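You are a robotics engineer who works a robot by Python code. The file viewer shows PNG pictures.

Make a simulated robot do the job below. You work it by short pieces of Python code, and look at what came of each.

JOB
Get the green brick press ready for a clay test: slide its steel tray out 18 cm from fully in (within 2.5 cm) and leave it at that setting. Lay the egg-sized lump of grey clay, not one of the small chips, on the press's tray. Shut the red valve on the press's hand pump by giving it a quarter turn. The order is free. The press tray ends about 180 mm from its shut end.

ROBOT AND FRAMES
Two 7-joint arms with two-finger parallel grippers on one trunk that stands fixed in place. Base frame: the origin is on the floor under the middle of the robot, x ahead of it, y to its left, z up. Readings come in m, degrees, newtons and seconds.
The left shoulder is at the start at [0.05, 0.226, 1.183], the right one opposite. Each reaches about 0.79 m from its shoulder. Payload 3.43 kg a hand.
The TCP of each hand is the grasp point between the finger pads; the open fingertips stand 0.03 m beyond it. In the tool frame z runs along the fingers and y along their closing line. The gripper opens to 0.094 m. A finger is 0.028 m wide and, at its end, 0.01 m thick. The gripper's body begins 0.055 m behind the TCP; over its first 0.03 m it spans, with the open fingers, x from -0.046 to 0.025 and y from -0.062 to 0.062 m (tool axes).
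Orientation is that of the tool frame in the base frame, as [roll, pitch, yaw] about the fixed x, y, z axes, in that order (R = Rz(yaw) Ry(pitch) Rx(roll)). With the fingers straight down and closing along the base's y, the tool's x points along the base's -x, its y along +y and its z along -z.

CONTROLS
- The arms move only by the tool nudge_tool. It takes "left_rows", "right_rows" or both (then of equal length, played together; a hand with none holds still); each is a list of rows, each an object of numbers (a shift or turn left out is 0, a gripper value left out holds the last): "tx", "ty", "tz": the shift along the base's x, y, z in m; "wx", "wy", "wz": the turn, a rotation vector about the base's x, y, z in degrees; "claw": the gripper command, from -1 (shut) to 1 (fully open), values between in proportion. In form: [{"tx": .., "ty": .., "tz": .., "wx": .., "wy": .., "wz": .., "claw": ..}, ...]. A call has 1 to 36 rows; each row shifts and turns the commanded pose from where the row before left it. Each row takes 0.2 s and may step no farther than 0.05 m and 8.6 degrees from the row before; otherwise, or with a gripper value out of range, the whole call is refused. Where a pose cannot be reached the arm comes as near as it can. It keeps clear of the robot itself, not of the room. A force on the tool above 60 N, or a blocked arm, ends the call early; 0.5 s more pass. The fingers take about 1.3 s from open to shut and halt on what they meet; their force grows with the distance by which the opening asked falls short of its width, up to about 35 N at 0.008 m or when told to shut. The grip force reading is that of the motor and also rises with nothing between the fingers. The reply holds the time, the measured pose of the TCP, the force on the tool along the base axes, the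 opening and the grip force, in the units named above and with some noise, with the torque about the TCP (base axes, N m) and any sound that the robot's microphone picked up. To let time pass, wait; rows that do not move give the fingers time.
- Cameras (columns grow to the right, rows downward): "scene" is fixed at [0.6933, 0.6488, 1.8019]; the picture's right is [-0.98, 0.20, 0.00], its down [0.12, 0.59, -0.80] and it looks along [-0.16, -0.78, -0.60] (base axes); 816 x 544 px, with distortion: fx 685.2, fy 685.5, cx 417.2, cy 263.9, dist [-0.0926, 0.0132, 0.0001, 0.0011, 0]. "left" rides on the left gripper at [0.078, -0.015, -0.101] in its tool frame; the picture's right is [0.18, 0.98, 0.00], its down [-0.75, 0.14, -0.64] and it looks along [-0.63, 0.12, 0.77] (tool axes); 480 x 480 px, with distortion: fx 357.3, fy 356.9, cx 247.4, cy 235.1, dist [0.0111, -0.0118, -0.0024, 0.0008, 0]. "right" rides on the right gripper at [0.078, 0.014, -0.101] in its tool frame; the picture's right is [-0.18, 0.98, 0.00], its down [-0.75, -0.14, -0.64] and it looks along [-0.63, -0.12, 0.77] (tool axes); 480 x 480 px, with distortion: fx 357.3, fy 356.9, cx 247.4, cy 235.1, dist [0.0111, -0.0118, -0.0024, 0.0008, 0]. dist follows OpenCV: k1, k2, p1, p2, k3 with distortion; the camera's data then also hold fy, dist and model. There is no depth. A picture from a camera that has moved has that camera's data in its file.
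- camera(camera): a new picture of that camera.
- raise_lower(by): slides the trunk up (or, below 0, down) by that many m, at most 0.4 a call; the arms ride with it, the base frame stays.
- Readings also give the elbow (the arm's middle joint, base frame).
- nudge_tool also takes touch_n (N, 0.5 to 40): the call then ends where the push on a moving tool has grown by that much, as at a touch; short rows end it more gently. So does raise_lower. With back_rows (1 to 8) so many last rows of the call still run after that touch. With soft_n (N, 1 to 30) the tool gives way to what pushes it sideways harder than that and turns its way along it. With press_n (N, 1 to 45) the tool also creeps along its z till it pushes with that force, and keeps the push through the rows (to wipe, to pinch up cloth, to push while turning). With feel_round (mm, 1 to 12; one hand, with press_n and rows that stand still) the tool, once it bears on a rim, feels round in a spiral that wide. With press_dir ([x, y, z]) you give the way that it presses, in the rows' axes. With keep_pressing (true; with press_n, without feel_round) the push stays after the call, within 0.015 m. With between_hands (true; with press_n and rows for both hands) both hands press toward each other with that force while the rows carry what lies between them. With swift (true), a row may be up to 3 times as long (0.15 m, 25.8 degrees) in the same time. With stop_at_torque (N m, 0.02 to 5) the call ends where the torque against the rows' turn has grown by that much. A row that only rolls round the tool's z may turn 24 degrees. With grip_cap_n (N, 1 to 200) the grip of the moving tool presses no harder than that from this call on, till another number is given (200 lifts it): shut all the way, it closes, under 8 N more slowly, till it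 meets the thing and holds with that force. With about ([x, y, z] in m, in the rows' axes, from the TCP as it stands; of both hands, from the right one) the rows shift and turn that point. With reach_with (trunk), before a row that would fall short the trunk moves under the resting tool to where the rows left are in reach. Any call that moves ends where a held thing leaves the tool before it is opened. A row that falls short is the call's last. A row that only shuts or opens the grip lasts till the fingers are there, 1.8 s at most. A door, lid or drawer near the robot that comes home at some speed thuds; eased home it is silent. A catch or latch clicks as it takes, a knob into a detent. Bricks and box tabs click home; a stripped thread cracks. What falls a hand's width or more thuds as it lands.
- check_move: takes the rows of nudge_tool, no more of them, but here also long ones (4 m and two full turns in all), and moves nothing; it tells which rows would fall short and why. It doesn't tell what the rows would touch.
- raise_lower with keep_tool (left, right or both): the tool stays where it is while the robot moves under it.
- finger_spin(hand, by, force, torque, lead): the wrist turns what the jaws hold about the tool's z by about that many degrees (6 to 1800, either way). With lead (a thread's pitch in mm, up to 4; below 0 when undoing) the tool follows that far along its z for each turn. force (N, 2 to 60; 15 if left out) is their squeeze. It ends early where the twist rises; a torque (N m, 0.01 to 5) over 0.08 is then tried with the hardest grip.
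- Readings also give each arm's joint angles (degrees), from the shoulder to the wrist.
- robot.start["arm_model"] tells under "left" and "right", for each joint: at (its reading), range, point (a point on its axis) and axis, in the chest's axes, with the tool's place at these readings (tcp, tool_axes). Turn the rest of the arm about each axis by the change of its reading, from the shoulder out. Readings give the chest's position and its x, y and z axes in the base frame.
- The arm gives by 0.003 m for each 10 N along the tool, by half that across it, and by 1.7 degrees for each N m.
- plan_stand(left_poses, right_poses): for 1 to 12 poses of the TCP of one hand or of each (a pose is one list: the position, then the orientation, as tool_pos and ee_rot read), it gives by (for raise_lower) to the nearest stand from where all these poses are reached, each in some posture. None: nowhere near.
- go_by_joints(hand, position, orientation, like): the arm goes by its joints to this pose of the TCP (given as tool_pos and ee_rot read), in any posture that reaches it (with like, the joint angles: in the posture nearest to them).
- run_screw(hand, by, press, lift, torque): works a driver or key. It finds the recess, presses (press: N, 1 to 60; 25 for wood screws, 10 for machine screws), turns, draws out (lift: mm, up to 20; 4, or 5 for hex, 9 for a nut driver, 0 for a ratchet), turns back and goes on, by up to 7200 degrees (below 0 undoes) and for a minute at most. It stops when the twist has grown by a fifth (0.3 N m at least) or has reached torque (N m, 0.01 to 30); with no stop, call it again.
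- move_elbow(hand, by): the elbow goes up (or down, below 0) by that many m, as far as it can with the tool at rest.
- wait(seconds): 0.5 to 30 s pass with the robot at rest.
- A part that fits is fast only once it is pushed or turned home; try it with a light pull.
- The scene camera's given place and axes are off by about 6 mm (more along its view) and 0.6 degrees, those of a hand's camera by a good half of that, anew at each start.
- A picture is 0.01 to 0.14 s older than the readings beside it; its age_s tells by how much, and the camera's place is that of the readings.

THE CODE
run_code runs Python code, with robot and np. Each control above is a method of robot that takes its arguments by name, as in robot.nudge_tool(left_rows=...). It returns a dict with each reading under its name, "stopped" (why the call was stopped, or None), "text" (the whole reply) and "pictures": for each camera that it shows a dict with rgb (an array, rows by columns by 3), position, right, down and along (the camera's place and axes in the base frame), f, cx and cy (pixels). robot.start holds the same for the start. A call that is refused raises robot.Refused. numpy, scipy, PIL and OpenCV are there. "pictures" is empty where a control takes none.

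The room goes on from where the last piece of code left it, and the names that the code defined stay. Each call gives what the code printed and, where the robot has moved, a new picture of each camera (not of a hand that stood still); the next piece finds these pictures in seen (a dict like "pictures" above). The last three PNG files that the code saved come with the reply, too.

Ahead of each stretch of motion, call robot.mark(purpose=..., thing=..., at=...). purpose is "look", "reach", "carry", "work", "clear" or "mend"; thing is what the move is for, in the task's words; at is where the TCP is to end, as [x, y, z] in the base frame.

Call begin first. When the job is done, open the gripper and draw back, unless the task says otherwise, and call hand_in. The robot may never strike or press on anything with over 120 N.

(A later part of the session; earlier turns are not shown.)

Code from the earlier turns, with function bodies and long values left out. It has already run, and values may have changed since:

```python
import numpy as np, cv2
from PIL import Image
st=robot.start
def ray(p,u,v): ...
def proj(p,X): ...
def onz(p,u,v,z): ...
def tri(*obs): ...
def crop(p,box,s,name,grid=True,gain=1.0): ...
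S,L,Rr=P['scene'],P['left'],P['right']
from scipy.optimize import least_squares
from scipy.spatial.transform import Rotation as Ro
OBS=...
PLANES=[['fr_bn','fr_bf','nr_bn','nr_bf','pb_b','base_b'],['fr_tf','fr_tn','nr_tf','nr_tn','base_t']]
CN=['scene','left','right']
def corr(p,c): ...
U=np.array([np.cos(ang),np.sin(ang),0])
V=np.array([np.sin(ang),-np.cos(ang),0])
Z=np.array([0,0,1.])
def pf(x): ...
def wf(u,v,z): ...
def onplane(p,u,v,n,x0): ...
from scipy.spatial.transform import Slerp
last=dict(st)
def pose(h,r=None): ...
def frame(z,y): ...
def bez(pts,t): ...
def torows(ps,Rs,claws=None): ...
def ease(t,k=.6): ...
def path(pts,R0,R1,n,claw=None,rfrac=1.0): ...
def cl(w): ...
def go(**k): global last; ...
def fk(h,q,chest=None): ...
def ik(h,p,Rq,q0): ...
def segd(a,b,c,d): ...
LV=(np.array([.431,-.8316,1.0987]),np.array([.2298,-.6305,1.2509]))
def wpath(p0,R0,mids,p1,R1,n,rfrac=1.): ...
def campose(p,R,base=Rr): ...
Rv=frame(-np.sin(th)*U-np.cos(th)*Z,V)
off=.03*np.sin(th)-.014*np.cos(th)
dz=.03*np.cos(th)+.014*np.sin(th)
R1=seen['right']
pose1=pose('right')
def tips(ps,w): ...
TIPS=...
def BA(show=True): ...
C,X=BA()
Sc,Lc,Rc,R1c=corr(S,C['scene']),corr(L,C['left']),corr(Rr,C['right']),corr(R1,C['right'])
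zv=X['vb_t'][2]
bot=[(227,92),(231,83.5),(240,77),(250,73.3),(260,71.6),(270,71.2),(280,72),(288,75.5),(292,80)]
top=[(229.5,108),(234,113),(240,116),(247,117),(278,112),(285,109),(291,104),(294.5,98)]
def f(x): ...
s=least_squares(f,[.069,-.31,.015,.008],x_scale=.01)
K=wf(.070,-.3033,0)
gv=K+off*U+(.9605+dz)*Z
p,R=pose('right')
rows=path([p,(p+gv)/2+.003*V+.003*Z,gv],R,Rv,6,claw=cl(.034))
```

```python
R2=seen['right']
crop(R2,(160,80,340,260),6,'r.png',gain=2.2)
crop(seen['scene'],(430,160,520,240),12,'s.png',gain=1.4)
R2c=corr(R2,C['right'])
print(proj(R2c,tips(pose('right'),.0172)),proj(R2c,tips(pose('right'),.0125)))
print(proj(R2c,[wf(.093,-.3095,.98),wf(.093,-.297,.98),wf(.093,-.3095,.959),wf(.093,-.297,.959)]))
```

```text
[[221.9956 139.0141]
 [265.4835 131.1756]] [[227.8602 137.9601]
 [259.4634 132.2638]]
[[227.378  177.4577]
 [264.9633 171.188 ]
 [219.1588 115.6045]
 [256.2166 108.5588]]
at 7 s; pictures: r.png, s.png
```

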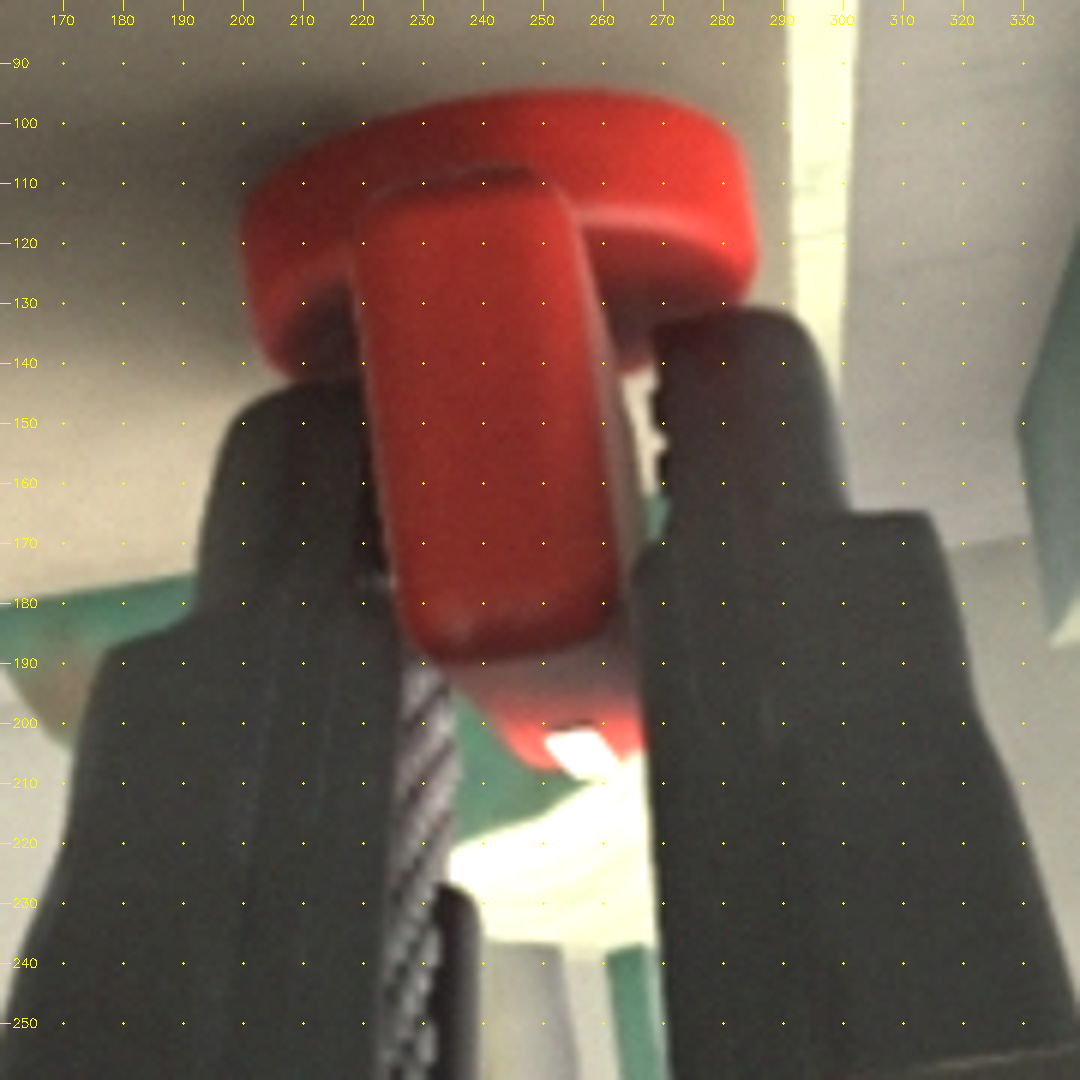

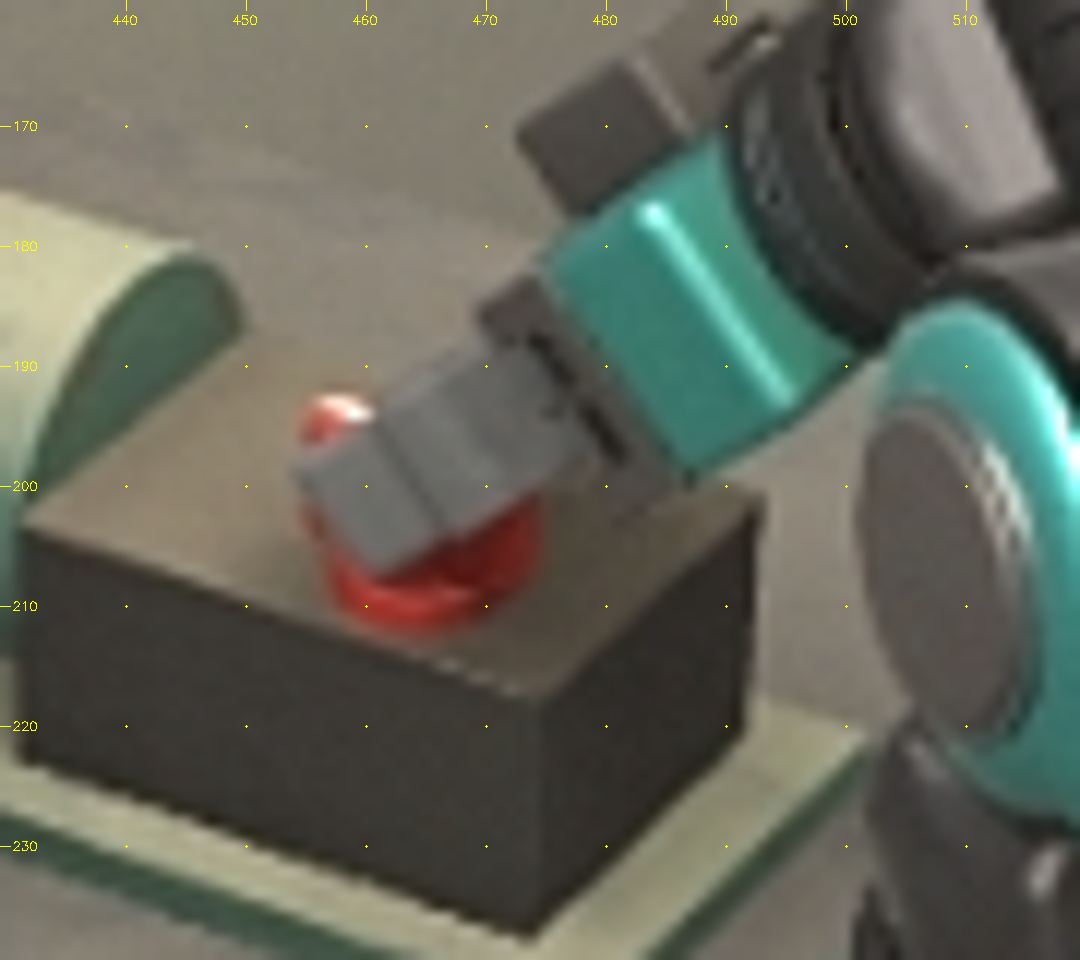

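```python
p,R=pose('right')
ab=K-p;ab[2]=0
Q=Ro.from_rotvec([0,0,-90],degrees=True)
robot.mark(purpose='work',thing='red valve',at=(K+Q.apply(p-K)).tolist())
def brief(h):
    print(last['stopped'],pf(pose(h)[0]),{k:v for k,v in last.items() if k.startswith(h+'_')},[l for l in last['text'].split('\n') if not l.startswith(('left','right','chest','trunk'))])
def go(**k):
    global last
    last=robot.nudge_tool(**k)
    for h in('left','right'):
        if h+'_rows' in k: brief(h)
    return last
go(right_rows=[{'wz':-a} for a in (2,3,4,4,4,4,4,4,4,4)],about=ab.tolist(),stop_at_torque=.6)
```

```text
stopped in row 3 (right hand): the torque grew by the amount asked; the commanded pose is now the measured one [ 0.0838 -0.3041  0.9903] {'right_tool_pos': [0.3056, -0.6668, 0.9903], 'right_ee_rot': [179.9, 45.9, 129.6], 'right_wrist_force': [-1.1, 0.1, -0.4], 'right_wrist_torque': [0.04, -0.1, -0.02], 'right_width': 0.0173, 'right_gripper_force': 35.6, 'right_joint angles': [56.6, 115.4, -81.8, 108.5, -133.9, 39.4, -103.8], 'right_elbow': [-0.0408, -0.5076, 1.2436]} ['clock: 7.8', 'stopped in row 3 (right hand): the torque grew by the amount asked; the commanded pose is now the measured one']
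at 8 s; pictures: scene, right
```

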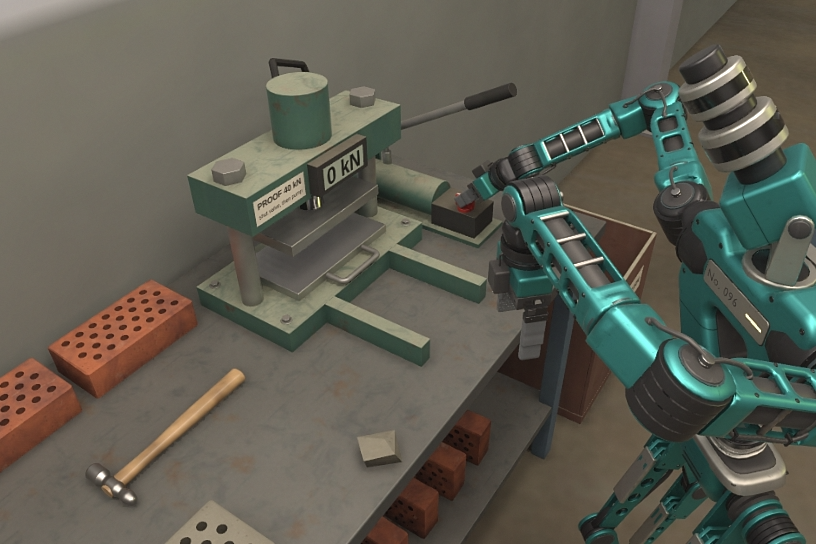

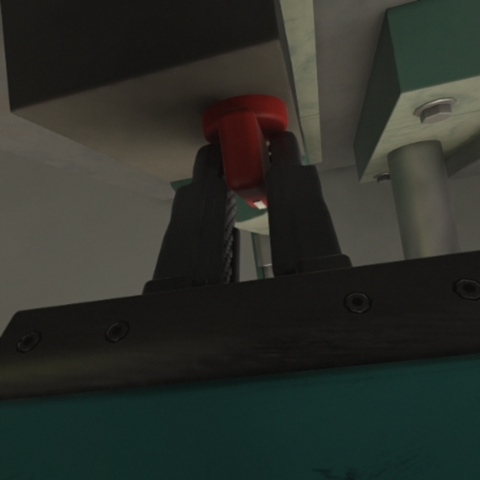

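```python
R3=seen['right']
crop(R3,(160,80,340,260),6,'r.png',gain=2.2)
R3c=corr(R3,C['right'])
def knobpts(a):
    Q=Ro.from_rotvec([0,0,a],degrees=True)
    return [K+Q.apply(u*U+v*V)+z*Z for u,v,z in [(.023,-.0062,.98),(.023,.0062,.98),(.023,-.0062,.962),(.023,.0062,.962),(-.012,0,.985)]]
print(proj(R2c,knobpts(0)).round(1).tolist())
for a in (0,-2,-4,-6): print(a,proj(R3c,knobpts(a)).round(1).tolist())
for p in (R2,R3):
    im=p['rgb'].astype(int)
    for row in (150,160,170):
        r=im[row,210:280];m=np.where((r[:,0]>2*r[:,1])&(r[:,0]>35))[0];print(row,m.min()+210,m.max()+210,end=' | ')
    print()
```

```text
[[227.4, 177.5], [264.7, 171.2], [220.3, 124.4], [257.2, 117.5], [258.9, 204.2]]
0 [[223.7, 182.9], [260.0, 176.0], [216.6, 130.5], [252.4, 122.5], [262.6, 207.2]]
-2 [[225.8, 182.4], [262.6, 175.7], [218.7, 129.8], [254.9, 122.2], [261.6, 207.3]]
-4 [[228.0, 181.8], [265.1, 175.4], [220.9, 129.1], [257.4, 121.9], [260.6, 207.5]]
-6 [[230.3, 181.3], [267.6, 175.2], [223.1, 128.4], [259.9, 121.7], [259.7, 207.6]]
150 223 259 | 160 224 260 | 170 226 261 | 
150 222 259 | 160 224 260 | 170 225 261 |
at 8 s; pictures: r.png
```

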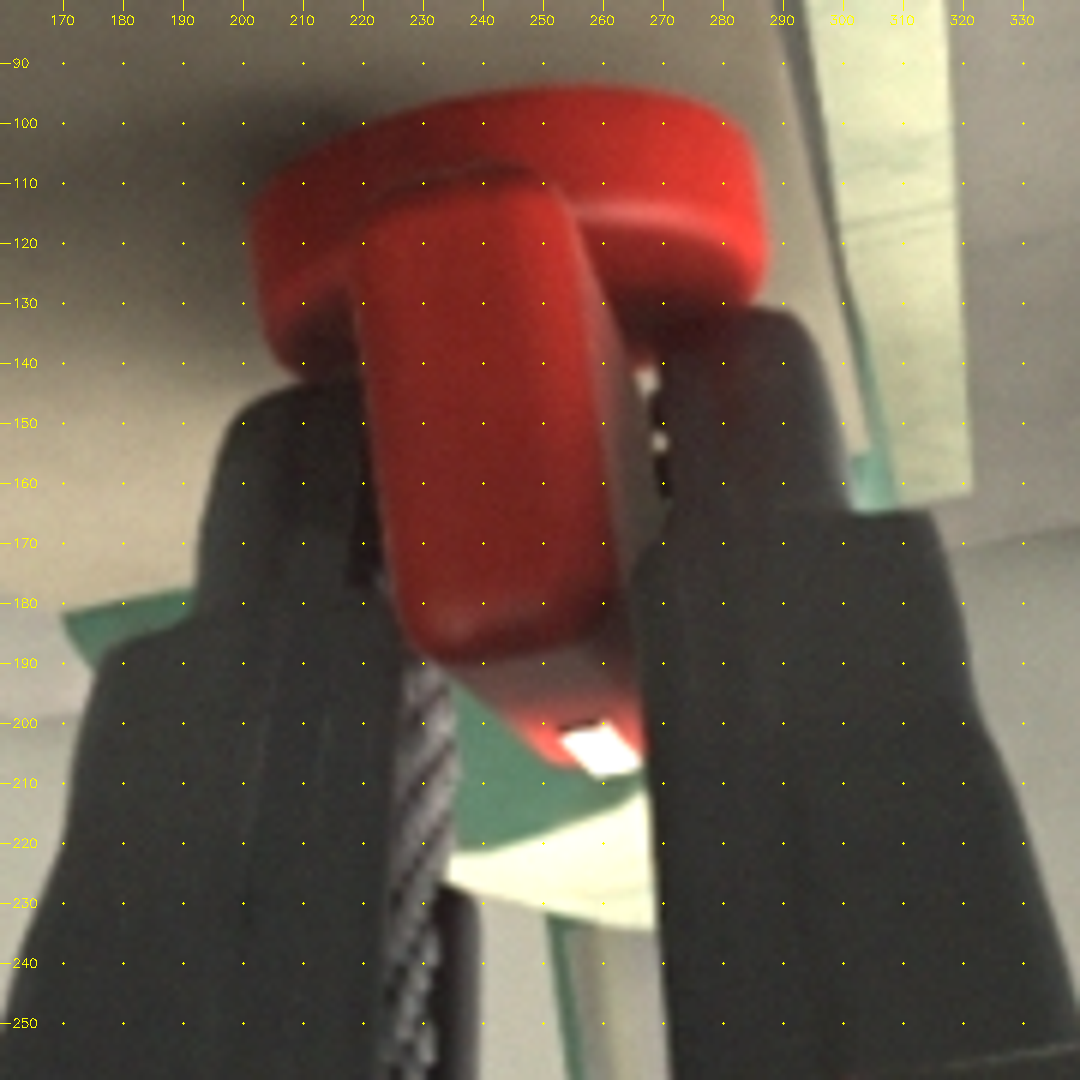

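```python
p,R=pose('right');ab=K-p;ab[2]=0
go(right_rows=[{'wz':-.75}]*4,about=ab.tolist(),stop_at_torque=1.0)
R4=robot.camera(camera='right')['pictures']['right']
crop(R4,(160,80,340,260),6,'r.png',gain=2.2)
```

```text
None [ 0.0838 -0.304   0.9903] {'right_tool_pos': [0.3057, -0.6668, 0.9903], 'right_ee_rot': [179.9, 45.8, 127.9], 'right_wrist_force': [-2.6, -2.7, -0.1], 'right_wrist_torque': [-0.01, -0.1, 0.68], 'right_width': 0.0173, 'right_gripper_force': 34.9, 'right_joint angles': [56.7, 114.9, -81.5, 108.7, -134.4, 41.3, -102.1], 'right_elbow': [-0.0414, -0.5071, 1.2434]} ['clock: 9.2']
at 9 s; pictures: scene, r.png
```

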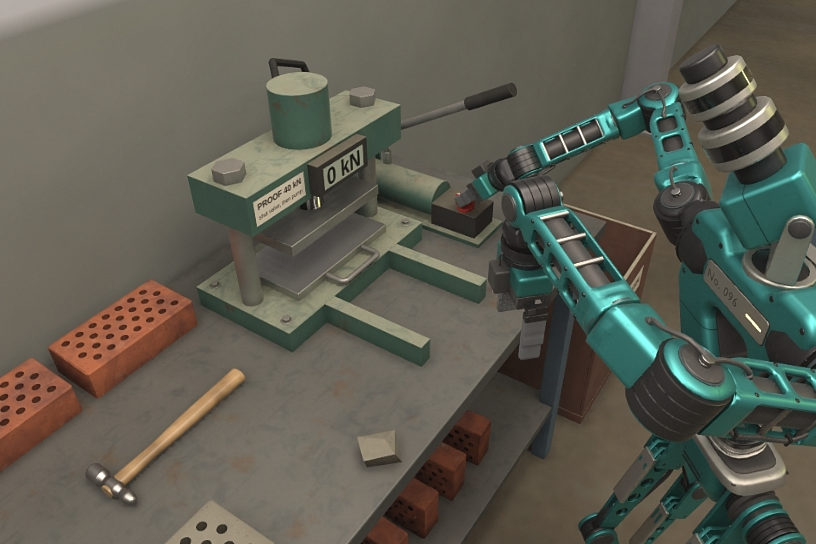

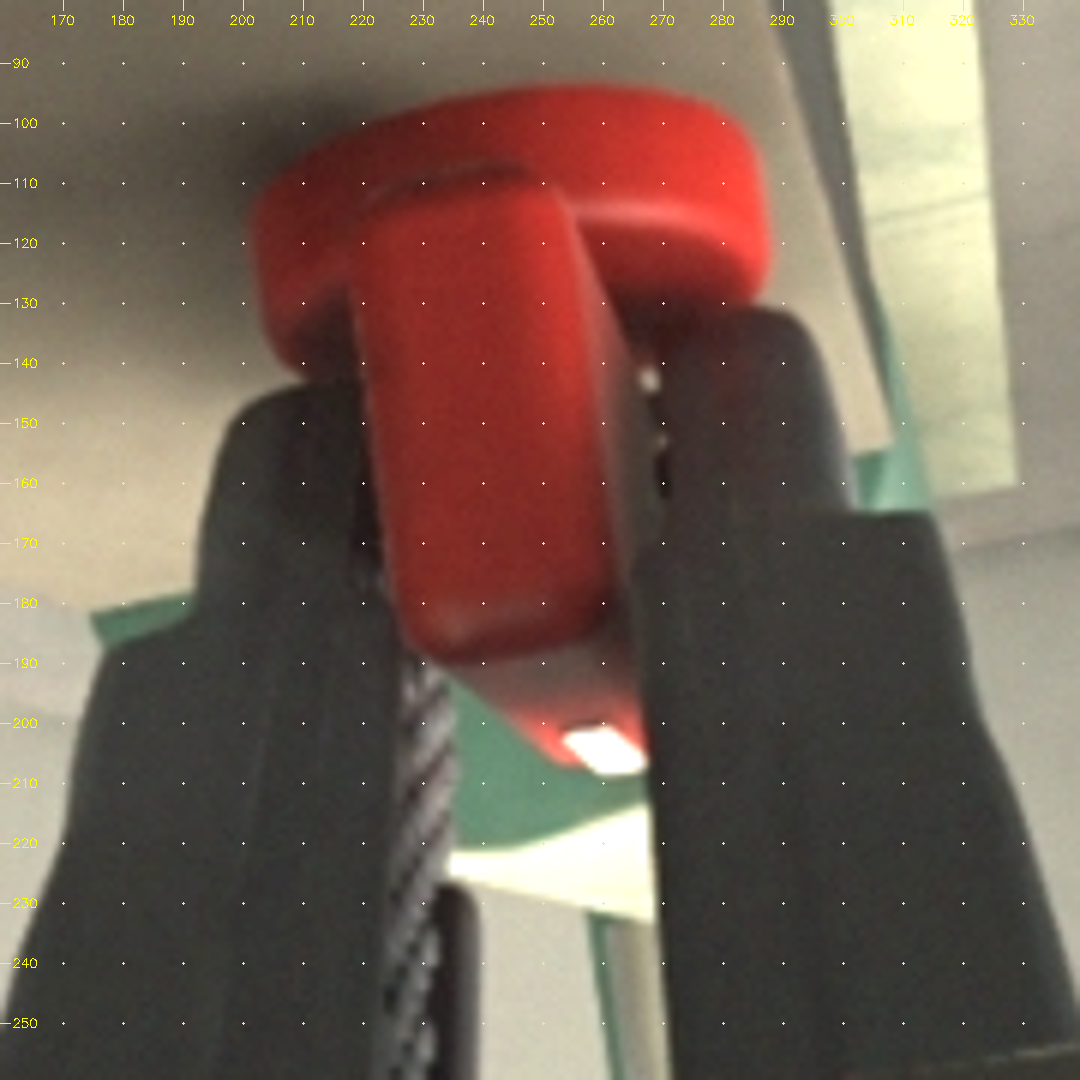

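```python
last=robot.wait(seconds=.5);brief('right')
p,R=pose('right')
ps3=[p];Rs3=[R];q=np.array(last['right_joint angles'])
for a in range(10,111,10):
    Q=Ro.from_rotvec([0,0,a],degrees=True);ps3.append(K+Q.apply(p-K));Rs3.append(Q*R)
    q,e=ik('right',ps3[-1],Rs3[-1],q);pts=fk('right',q)[2]
    print(a,q.round(0),round(e,1),pts[3].round(2),pts[5].round(2),round(segd(pts[3],pts[5],*LV),3),round(segd(pts[5],p,*LV),3))
print(robot.check_move(right_rows=torows(ps3,Rs3))['text'])
print('table far edge',[pf(onz(Sc,*q,.8795)) for q in [(465,175),(500,187)]])
```

```text
None [ 0.0838 -0.304   0.9903] {'right_tool_pos': [0.3057, -0.6668, 0.9903], 'right_ee_rot': [179.9, 45.8, 127.9], 'right_wrist_force': [-1.5, -1.9, 0.3], 'right_mean force': [-1.91, -1.94, 0.52], 'right_wrist_torque': [-0.09, -0.11, 0.66], 'right_width': 0.0173, 'right_gripper_force': 34.7, 'right_joint angles': [56.8, 114.9, -81.5, 108.7, -134.4, 41.3, -102.1], 'right_elbow': [-0.0414, -0.5071, 1.2434]} ['clock: 9.7']
10 [  53.  118.  -82.  107. -129.   29. -114.] 0.0 [-0.05 -0.5   1.26] [ 0.2  -0.58  1.12] 0.139 0.141
20 [  40.  120.  -77.  104. -116.   13. -128.] 0.0 [-0.03 -0.5   1.29] [ 0.19 -0.6   1.12] 0.135 0.138
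30 [  15.  124.  -70.   99. -123.  -10. -116.] 0.0 [ 0.02 -0.49  1.33] [ 0.18 -0.62  1.12] 0.126 0.137
40 [   8.  124.  -70.   93. -131.  -24. -114.] 0.0 [ 0.04 -0.49  1.33] [ 0.17 -0.65  1.12] 0.122 0.139
50 [   4.  122.  -69.   86. -137.  -36. -113.] 0.0 [ 0.05 -0.5   1.33] [ 0.17 -0.67  1.12] 0.12 0.142
60 [   0.  119.  -67.   78. -144.  -47. -113.] 0.0 [ 0.06 -0.5   1.31] [ 0.17 -0.7   1.12] 0.118 0.143
70 [  -3.  115.  -64.   69. -150.  -57. -114.] 0.0 [ 0.06 -0.51  1.29] [ 0.17 -0.72  1.12] 0.116 0.143
80 [  -8.  110.  -57.   58. -158.  -68. -115.] 0.0 [ 0.07 -0.52  1.27] [ 0.18 -0.75  1.12] 0.115 0.139
90 [ -20.  105.  -42.   46. -164.  -79. -117.] 0.0 [ 0.09 -0.52  1.24] [ 0.2  -0.77  1.12] 0.113 0.134
100 [ -59.  105.  -15.   28. -156.  -94. -123.] 0.1 [ 0.12 -0.52  1.2 ] [ 0.22 -0.79  1.12] 0.105 0.127
110 [ -66.  105.   -4.   24. -164. -100. -128.] 15.4 [ 0.13 -0.52  1.2 ] [ 0.23 -0.79  1.13] 0.101 0.117
right hand would fall short: row 11 (row 11: joint 1, 5 at its end (1 is at the shoulder); short by 0.003 m and 7.0 degrees; no clear posture reaches the last pose from here; it does with the tool turned by [-11.0, -17.0, -22.0] degrees about the base axes; with reach_with the robot looks for a place from which the rows are in reach)
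table far edge [array([-0.0697, -0.5529,  0.8795]), array([ 0.0414, -0.5476,  0.8795])]
at 10 s; pictures: scene
```

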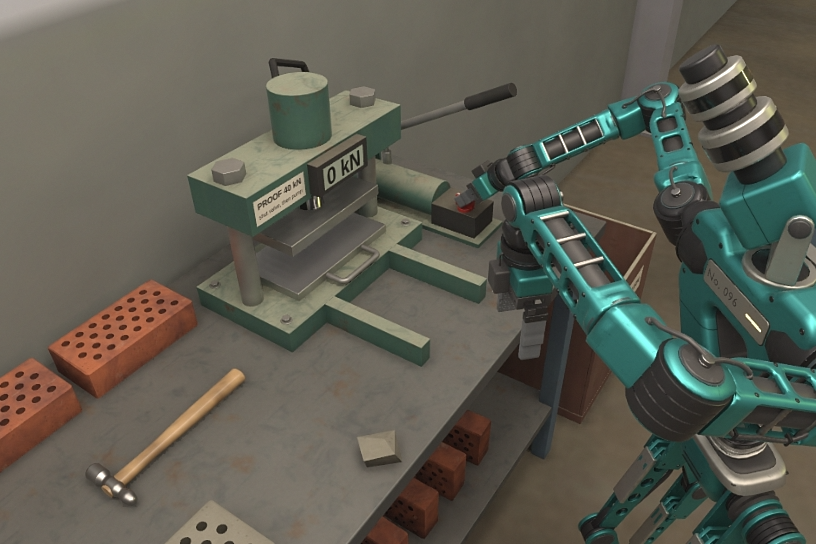

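```python
p,R=pose('right');ab=K-p;ab[2]=0
Q=Ro.from_rotvec([0,0,98],degrees=True)
robot.mark(purpose='work',thing='red valve',at=(K+Q.apply(p-K)).tolist())
go(right_rows=[{'wz':a} for a in (2,3,3,3,3,3,3)],about=ab.tolist(),stop_at_torque=1.2)
R5=robot.camera(camera='right')['pictures']['right']
crop(R5,(160,80,340,260),6,'r.png',gain=2.2)
```

```text
stopped in row 6 (right hand): the torque grew by the amount asked; the commanded pose is now the measured one [ 0.0816 -0.3036  0.9899] {'right_tool_pos': [0.3075, -0.668, 0.9899], 'right_ee_rot': [-179.8, 45.7, 138.5], 'right_wrist_force': [0.1, 3.3, -0.5], 'right_wrist_torque': [0.05, 0.08, -0.23], 'right_width': 0.0178, 'right_gripper_force': 35.2, 'right_joint angles': [52.7, 117.3, -81.1, 106.6, -127.9, 28.8, -114.4], 'right_elbow': [-0.0438, -0.5031, 1.2599]} ['clock: 11.4', 'stopped in row 6 (right hand): the torque grew by the amount asked; the commanded pose is now the measured one']
at 11 s; pictures: scene, right, r.png
```

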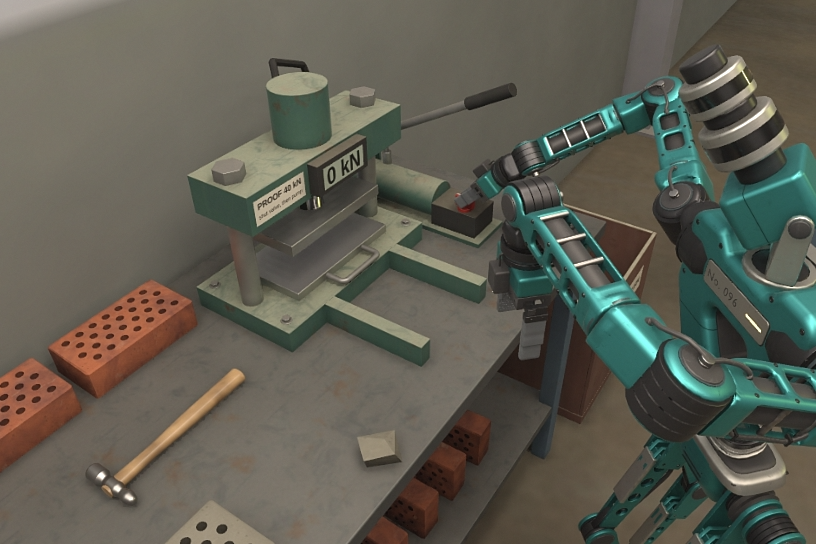

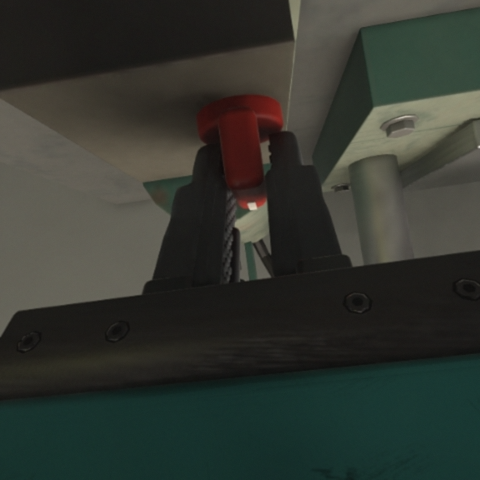

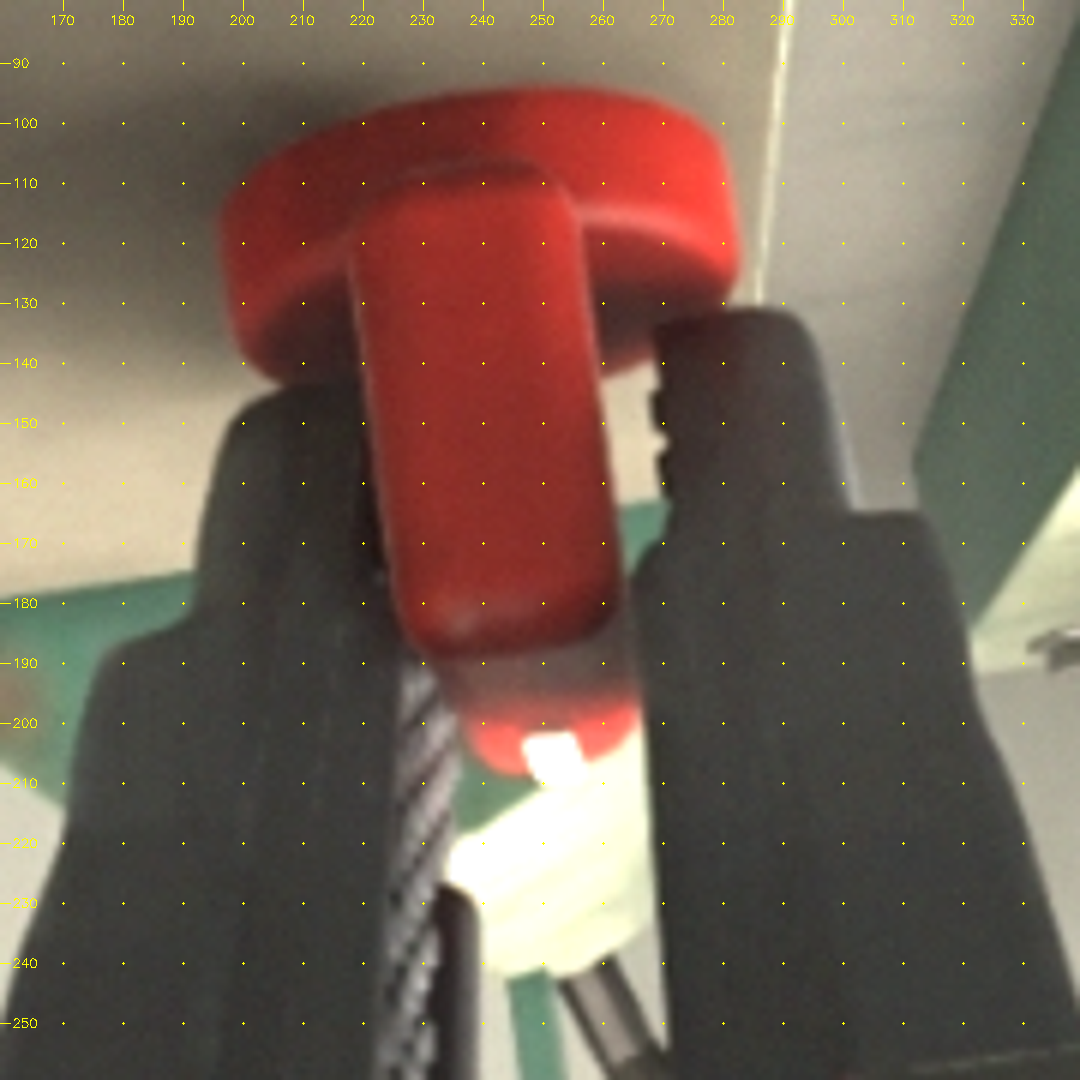

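```python
p,R=pose('right');ab=K-p;ab[2]=0
Q=Ro.from_rotvec([0,0,-97],degrees=True)
robot.mark(purpose='work',thing='red valve',at=(K+Q.apply(p-K)).tolist())
go(right_rows=[{'wz':-a} for a in (2,3,3,2,2,2,2,2,2,2,2,2)],about=ab.tolist(),stop_at_torque=1.3)
R6=robot.camera(camera='right')['pictures']['right']
crop(R6,(160,80,340,260),6,'r.png',gain=2.2)
```

```text
None [ 0.0808 -0.3011  0.9896] {'right_tool_pos': [0.3099, -0.6668, 0.9896], 'right_ee_rot': [-180.0, 45.5, 113.8], 'right_wrist_force': [-3.1, -1.6, 0.7], 'right_wrist_torque': [0.23, 0.11, 0.7], 'right_width': 0.0178, 'right_gripper_force': 34.1, 'right_joint angles': [55.7, 109.7, -77.2, 108.4, -135.8, 57.2, -90.1], 'right_elbow': [-0.0132, -0.5169, 1.2359]} ['clock: 14.5']
at 15 s; pictures: scene, right, r.png
```

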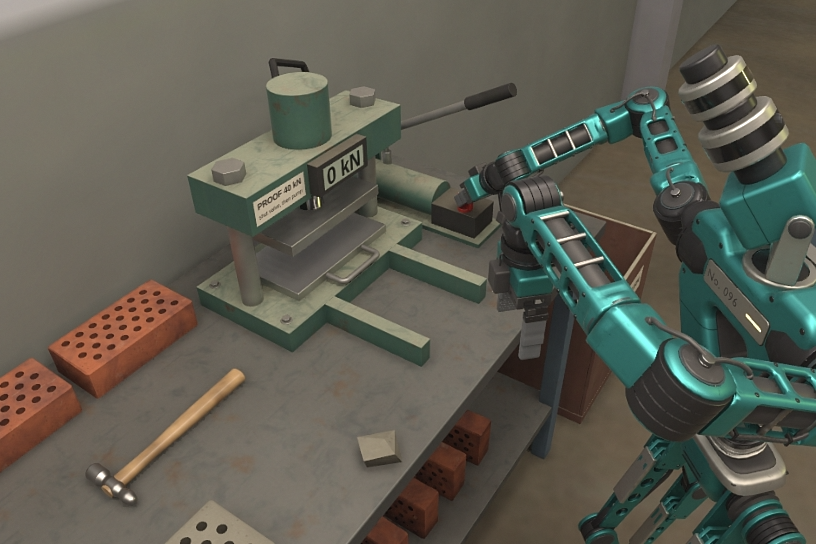

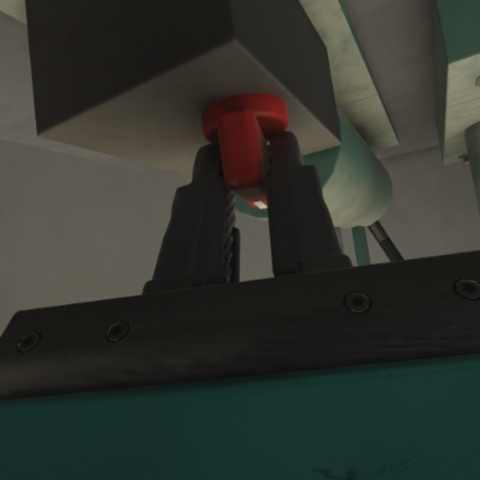

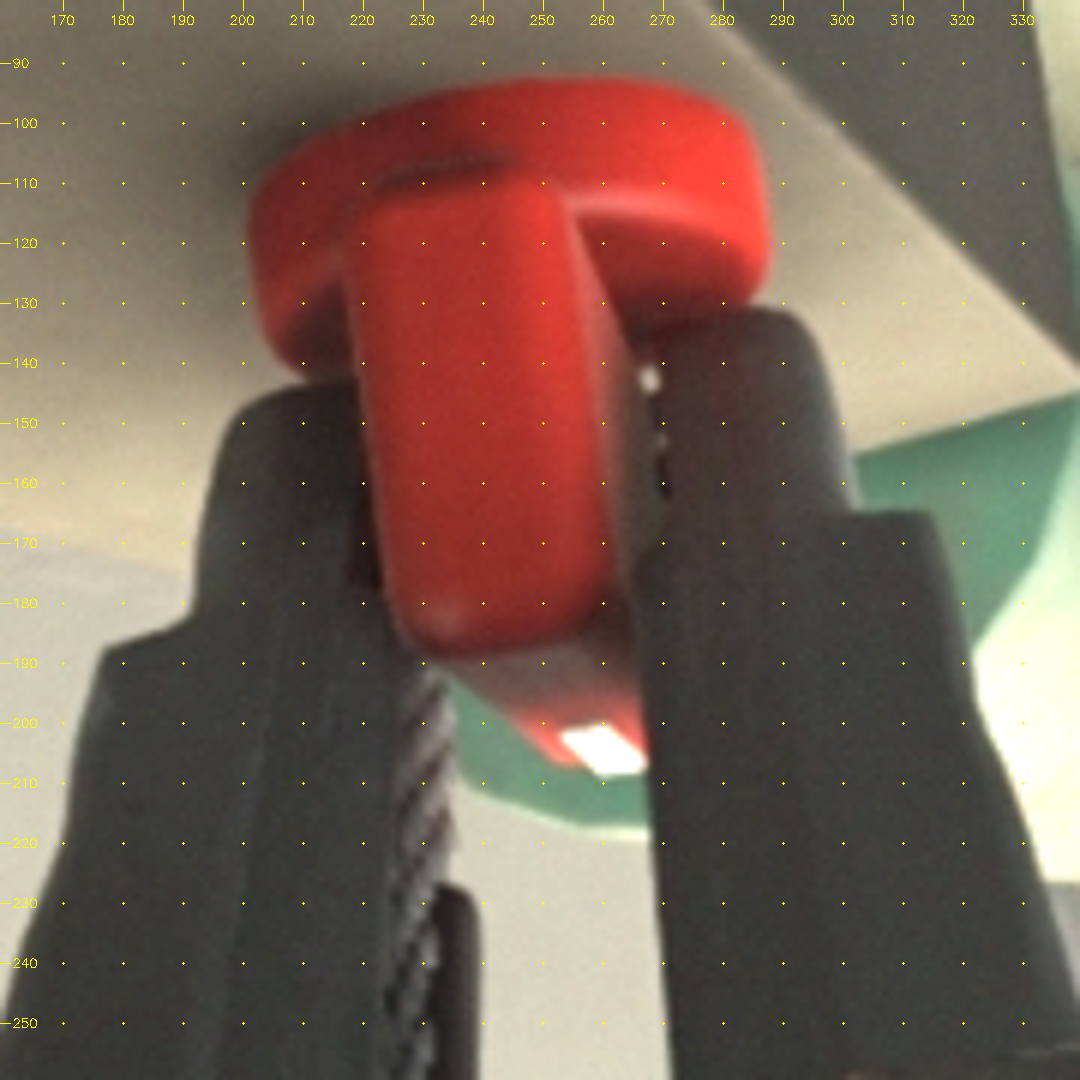

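```python
p,R=pose('right');ab=K-p;ab[2]=0
steps=[2,3]+[4]*14+[3,3,2,2,1.5,1]
print(sum(steps))
ps3=[p];Rs3=[R]
for a in np.cumsum(steps):
    Q=Ro.from_rotvec([0,0,-a],degrees=True);ps3.append(K+Q.apply(p-K));Rs3.append(Q*R)
t=robot.check_move(right_rows=torows(ps3,Rs3))['text'];print(t)
if t.startswith('every'):
    go(right_rows=[{'wz':-a} for a in steps],about=ab.tolist(),stop_at_torque=.5)
```

```text
73.5
every row is in reach
stopped in row 22 (right hand): the torque grew by the amount asked; the commanded pose is now the measured one [ 0.0713 -0.2943  0.9908] {'right_tool_pos': [0.3214, -0.6687, 0.9908], 'right_ee_rot': [-179.9, 45.6, 41.6], 'right_wrist_force': [-3.0, 1.6, 0.1], 'right_wrist_torque': [-0.09, -0.04, 0.24], 'right_width': 0.0178, 'right_gripper_force': 34.8, 'right_joint angles': [61.6, 75.5, -64.0, 68.5, -132.7, 114.2, -57.0], 'right_elbow': [0.1367, -0.5141, 1.1452]} ['clock: 19.6', 'stopped in row 22 (right hand): the torque grew by the amount asked; the commanded pose is now the measured one']
at 20 s; pictures: scene, right
```

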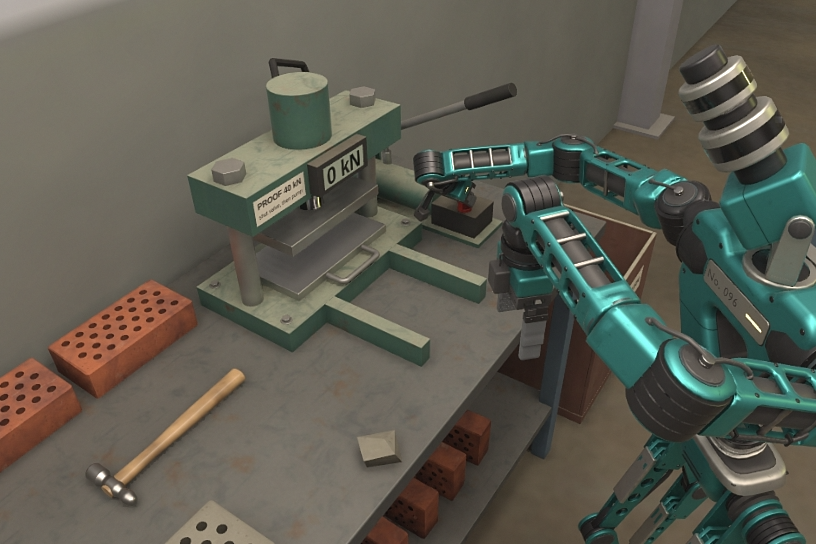

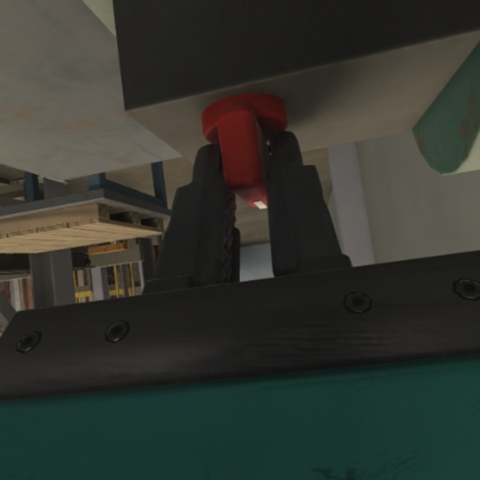

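```python
zt=.8794;zb=.9271
for z in (.934,.936,.938):
    print(z,[pf(onz(Sc,*q,z)) for q in [(350,276.5),(360,268),(374,256.5)]],[pf(onz(Rc,*q,z)) for q in [(158,279.5),(176,287.5)]])
t1=onz(Sc,298.5,300.5,zb);t2=onz(Sc,385.3,231,zb);print('tray bottom',pf(t1),pf(t2))
print('display',[pf(onplane(Sc,*q,U,wf(-.05,0,0))) for q in [(307,164)]]);dl=onplane(Sc,307,164,U,wf(-.05,0,0))
print([pf(onplane(Sc,*q,V,dl)) for q in [(317.5,167),(319.5,198.5)]])
th2=np.radians(28)
Rt=frame(-np.sin(th2)*U-np.cos(th2)*Z,-U);zt_=Rt.as_matrix()[:,2]
H=wf(-.004,0,.936);gt=H-.025*zt_
pre=gt-.04*zt_
p,R=pose('right')
ts=np.linspace(0,1,17);sl=Slerp([0,1],Ro.concatenate([R,Rt]))
ctrl=[p,p+.09*Z+.02*V,pre-.06*zt_-.03*V,pre]
ps=[bez(ctrl,ease(t)) for t in ts];Rs=[sl(np.clip(ease(t),0,1)) for t in ts]
for a,b in zip(ps,Rs): print(pf(a),pf(a+b.apply([.014,0,.03])),pf(a+b.apply([0,0,-.19])))
rows=torows(ps,Rs)
t=robot.check_move(right_rows=rows)['text'];print(t)
if t.startswith('every'):
    robot.mark(purpose='clear',thing='red valve',at=p.tolist())
    go(right_rows=[{'claw':cl(.036)}])
    robot.mark(purpose='reach',thing="press's steel tray",at=gt.tolist())
    go(right_rows=rows)
```

```text
0.934 [array([-0.0058,  0.0342,  0.934 ]), array([-0.0062, -0.0006,  0.934 ]), array([-0.006 , -0.0502,  0.934 ])] [array([-0.0061, -0.0401,  0.934 ]), array([-0.0071, -0.0071,  0.934 ])]
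0.936 [array([-0.0041,  0.0362,  0.936 ]), array([-0.0045,  0.0014,  0.936 ]), array([-0.0043, -0.048 ,  0.936 ])] [array([-0.0039, -0.0407,  0.936 ]), array([-0.0049, -0.0078,  0.936 ])]
0.938 [array([-0.0024,  0.0382,  0.938 ]), array([-0.0028,  0.0035,  0.938 ]), array([-0.0026, -0.0459,  0.938 ])] [array([-0.0017, -0.0413,  0.938 ]), array([-0.0027, -0.0086,  0.938 ])]
tray bottom [-0.0499  0.1468  0.9271] [-0.0494 -0.1522  0.9271]
display [array([-0.05  ,  0.0786,  1.205 ])]
[array([-0.0246,  0.0786,  1.2062]), array([-0.0275,  0.0786,  1.1384])]
[ 0.0713 -0.2943  0.9908] [ 0.0721 -0.3059  0.9598] [ 0.0629 -0.1588  1.1237]
[ 0.0713 -0.2917  0.999 ] [ 0.0714 -0.3026  0.9677] [ 0.066  -0.1594  1.1353]
[ 0.071  -0.2861  1.0092] [ 0.0704 -0.2959  0.9775] [ 0.0702 -0.1584  1.1499]
[ 0.0705 -0.276   1.0199] [ 0.0689 -0.2844  0.9879] [ 0.0752 -0.1544  1.1658]
[ 0.0695 -0.2606  1.0299] [ 0.0668 -0.2674  0.9976] [ 0.0806 -0.1463  1.1813]
[ 0.0679 -0.2396  1.038 ] [ 0.064  -0.2446  1.0055] [ 0.0863 -0.1339  1.1948]
[ 0.0658 -0.2134  1.0436] [ 0.0606 -0.2165  1.0111] [ 0.0919 -0.1174  1.2055]
[ 0.0629 -0.1833  1.0462] [ 0.0564 -0.1842  1.0137] [ 0.0972 -0.0978  1.2124]
[ 0.0595 -0.1509  1.0457] [ 0.0517 -0.1497  1.0136] [ 0.102  -0.0766  1.2153]
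[ 0.0555 -0.1183  1.0424] [ 0.0465 -0.115   1.0107] [ 0.1062 -0.0556  1.2145]
[ 0.051  -0.0876  1.0368] [ 0.0409 -0.0822  1.0058] [ 0.1095 -0.0365  1.2102]
[ 0.0463 -0.0605  1.0295] [ 0.0352 -0.0532  0.9992] [ 0.1121 -0.0207  1.2033]
[ 0.0416 -0.0384  1.0213] [ 0.0296 -0.0292  0.9919] [ 0.1139 -0.0091  1.1946]
[ 0.0369 -0.0217  1.0129] [ 0.0242 -0.0109  0.9843] [ 0.115 -0.002  1.185]
[ 0.0327 -0.0103  1.0051] [0.0194 0.0018 0.9773] [0.1156 0.0011 1.1757]
[ 0.0292 -0.0035  0.9984] [0.0154 0.0097 0.9713] [0.1157 0.0013 1.1674]
[ 0.0265 -0.      0.9934] [0.0124 0.014  0.9669] [ 0.1157 -0.      1.1612]
every row is in reach
None [ 0.0712 -0.2927  0.9902] {'right_tool_pos': [0.3226, -0.6677, 0.9902], 'right_ee_rot': [-179.9, 45.6, 41.3], 'right_wrist_force': [0.1, -0.4, -0.1], 'right_mean force': [-0.6, 0.93, 0.06], 'right_wrist_torque': [0.02, 0.02, -0.02], 'right_width': 0.0365, 'right_gripper_force': 0.0, 'right_joint angles': [61.8, 75.2, -63.9, 67.9, -132.8, 114.4, -57.0], 'right_elbow': [0.1402, -0.5133, 1.146]} ['clock: 20.1']
None [ 0.0263 -0.0001  0.9934] {'right_tool_pos': [0.5612, -0.4925, 0.9934], 'right_ee_rot': [152.3, -0.2, 44.8], 'right_wrist_force': [0.8, 0.2, 0.4], 'right_wrist_torque': [0.02, 0.01, -0.01], 'right_width': 0.0365, 'right_gripper_force': 0.1, 'right_joint angles': [62.9, 57.9, -52.1, 77.0, -130.4, 85.2, -33.3], 'right_elbow': [0.2072, -0.4783, 1.1136]} ['clock: 23.7']
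at 24 s; pictures: scene, right
```

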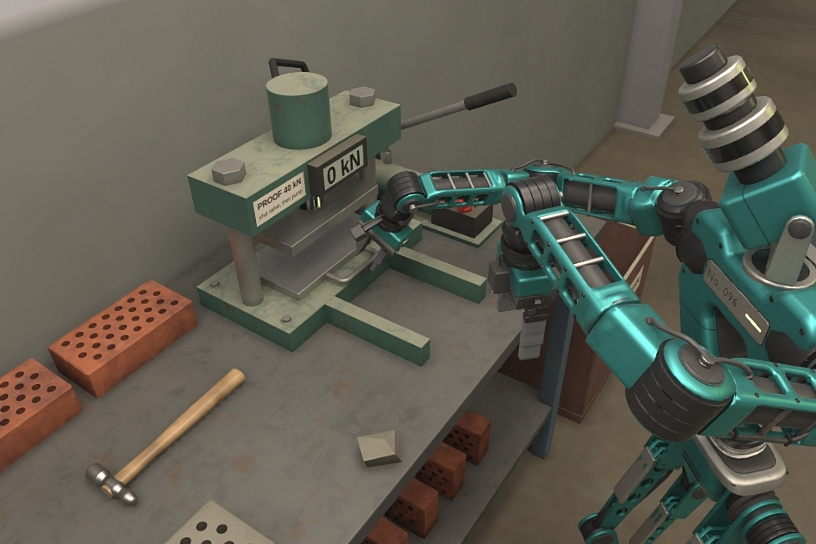

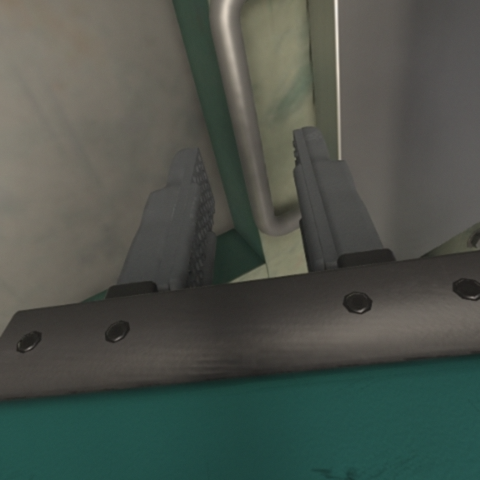

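```python
R7=seen['right'];R7c=corr(R7,C['right'])
def overlay(p,pc,lines,box,s,name,gain=1.4):
    crop(p,box,s,name,gain=gain);a=np.array(Image.open(name))
    for pts,col in lines:
        for u,v in proj(pc,pts): cv2.circle(a,(int((u-box[0]+.5)*s),int((v-box[1]+.5)*s)),3,col,-1)
    Image.fromarray(a).save(name)
vs=np.linspace(-.045,.045,7);yt=Rt.as_matrix()[:,1]
overlay(R7,R7c,[([wf(-.004,v,.936)+s*.006*yt for v in vs for s in(-1,1)],(255,0,0)),([wf(0,v,zb) for v in np.linspace(-.0945,.05,8)],(0,255,255)),([wf(-.0497,v,z) for v in vs for z in (zb,.945)],(0,0,255)),([wf(0,v,zt) for v in np.linspace(-.0945,.05,8)],(255,0,255))],(150,0,380,300),4,'r.png')
```

```text
at 24 s; pictures: r.png
```

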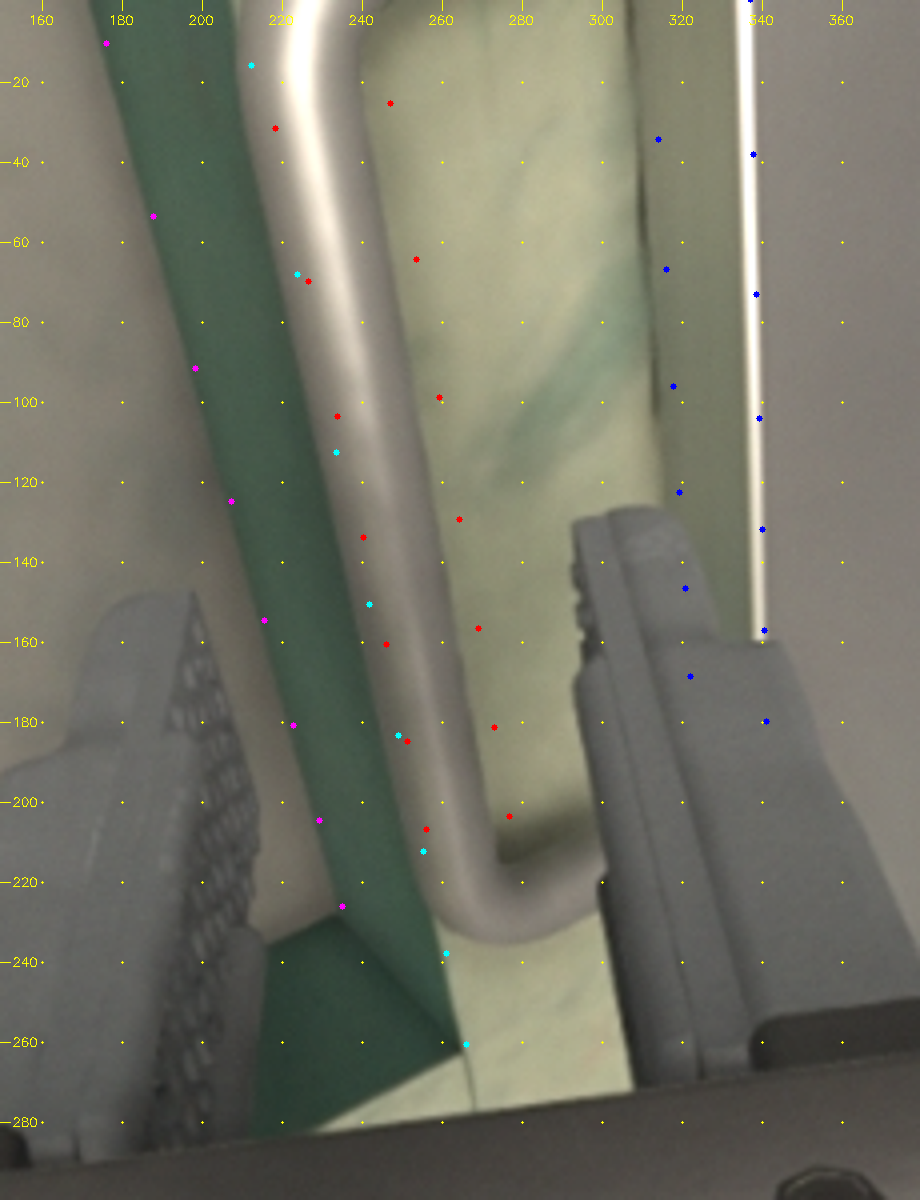

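```python
OBS['rc_t']=[(S,'scene',388.3,250.3),(R7,'right',265,262.5)]
OBS['rc_b']=[(S,'scene',388.7,268),(R7,'right',233.5,228)]
PLANES[0].append('rc_b');PLANES[1].append('rc_t')
C,X=BA(False);print({k:pf(X[k]) for k in('rc_t','rc_b','base_t','fr_tn')})
Sc,Lc,Rc,R7c=corr(S,C['scene']),corr(L,C['left']),corr(Rr,C['right']),corr(R7,C['right'])
def ldist(p,q,u,z):
    o,d=ray(p,*q);n=np.cross(d,V);n/=np.linalg.norm(n);return (wf(u,0,z)-o)@n
lft=[(213,40),(216.5,60),(226,100),(236,140),(245,180)];rgt=[(242,40),(245,60),(253,100),(261,140),(268,180)]
def f(x):
    return [(abs(ldist(R7c,q,x[0],x[1]))-x[2])/.0004 for q in lft+rgt]+[ldist(Sc,q,x[0],x[1])/.001 for q in [(350,276.5),(360,268),(374,256.5)]]+[ldist(Rc,q,x[0],x[1])/.0015 for q in [(158,279),(176,287)]]
s=least_squares(f,[-.002,.935,.006],x_scale=.01);print(s.x,np.round(s.fun,1))
print('tray top edge',[pf(onplane(R7c,*q,U,wf(-.0485,0,0))) for q in [(336,20),(339,150)]],'low',[pf(onplane(R7c,*q,U,wf(-.0475,0,0))) for q in [(308,20),(314,100)]])
crop(S,(310,225,400,305),12,'s.png',gain=1.3)
overlay(S,Sc,[([wf(s.x[0],v,s.x[1]) for v in vs],(255,0,0))],(310,225,400,305),12,'s.png')
```

```text
{'rc_t': array([ 0.0012, -0.0949,  0.9273]), 'rc_b': array([ 0.0018, -0.0942,  0.8798]), 'base_t': array([ 0.0005, -0.2289,  0.9275]), 'fr_tn': array([ 0.2308, -0.0949,  0.9273])}
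[0.0013 0.9411 0.0058] [-0.2  0.8  0.5 -0.6 -0.5 -0.4 -1.  -0.2  0.8  0.7 -0.3 -0.6 -0.4  1.
  0.6]
tray top edge [array([-0.0485,  0.0378,  0.9454]), array([-0.0485, -0.0247,  0.9452])] low [array([-0.0475,  0.0369,  0.926 ]), array([-0.0475, -0.0011,  0.9264])]
at 24 s; pictures: s.png
```

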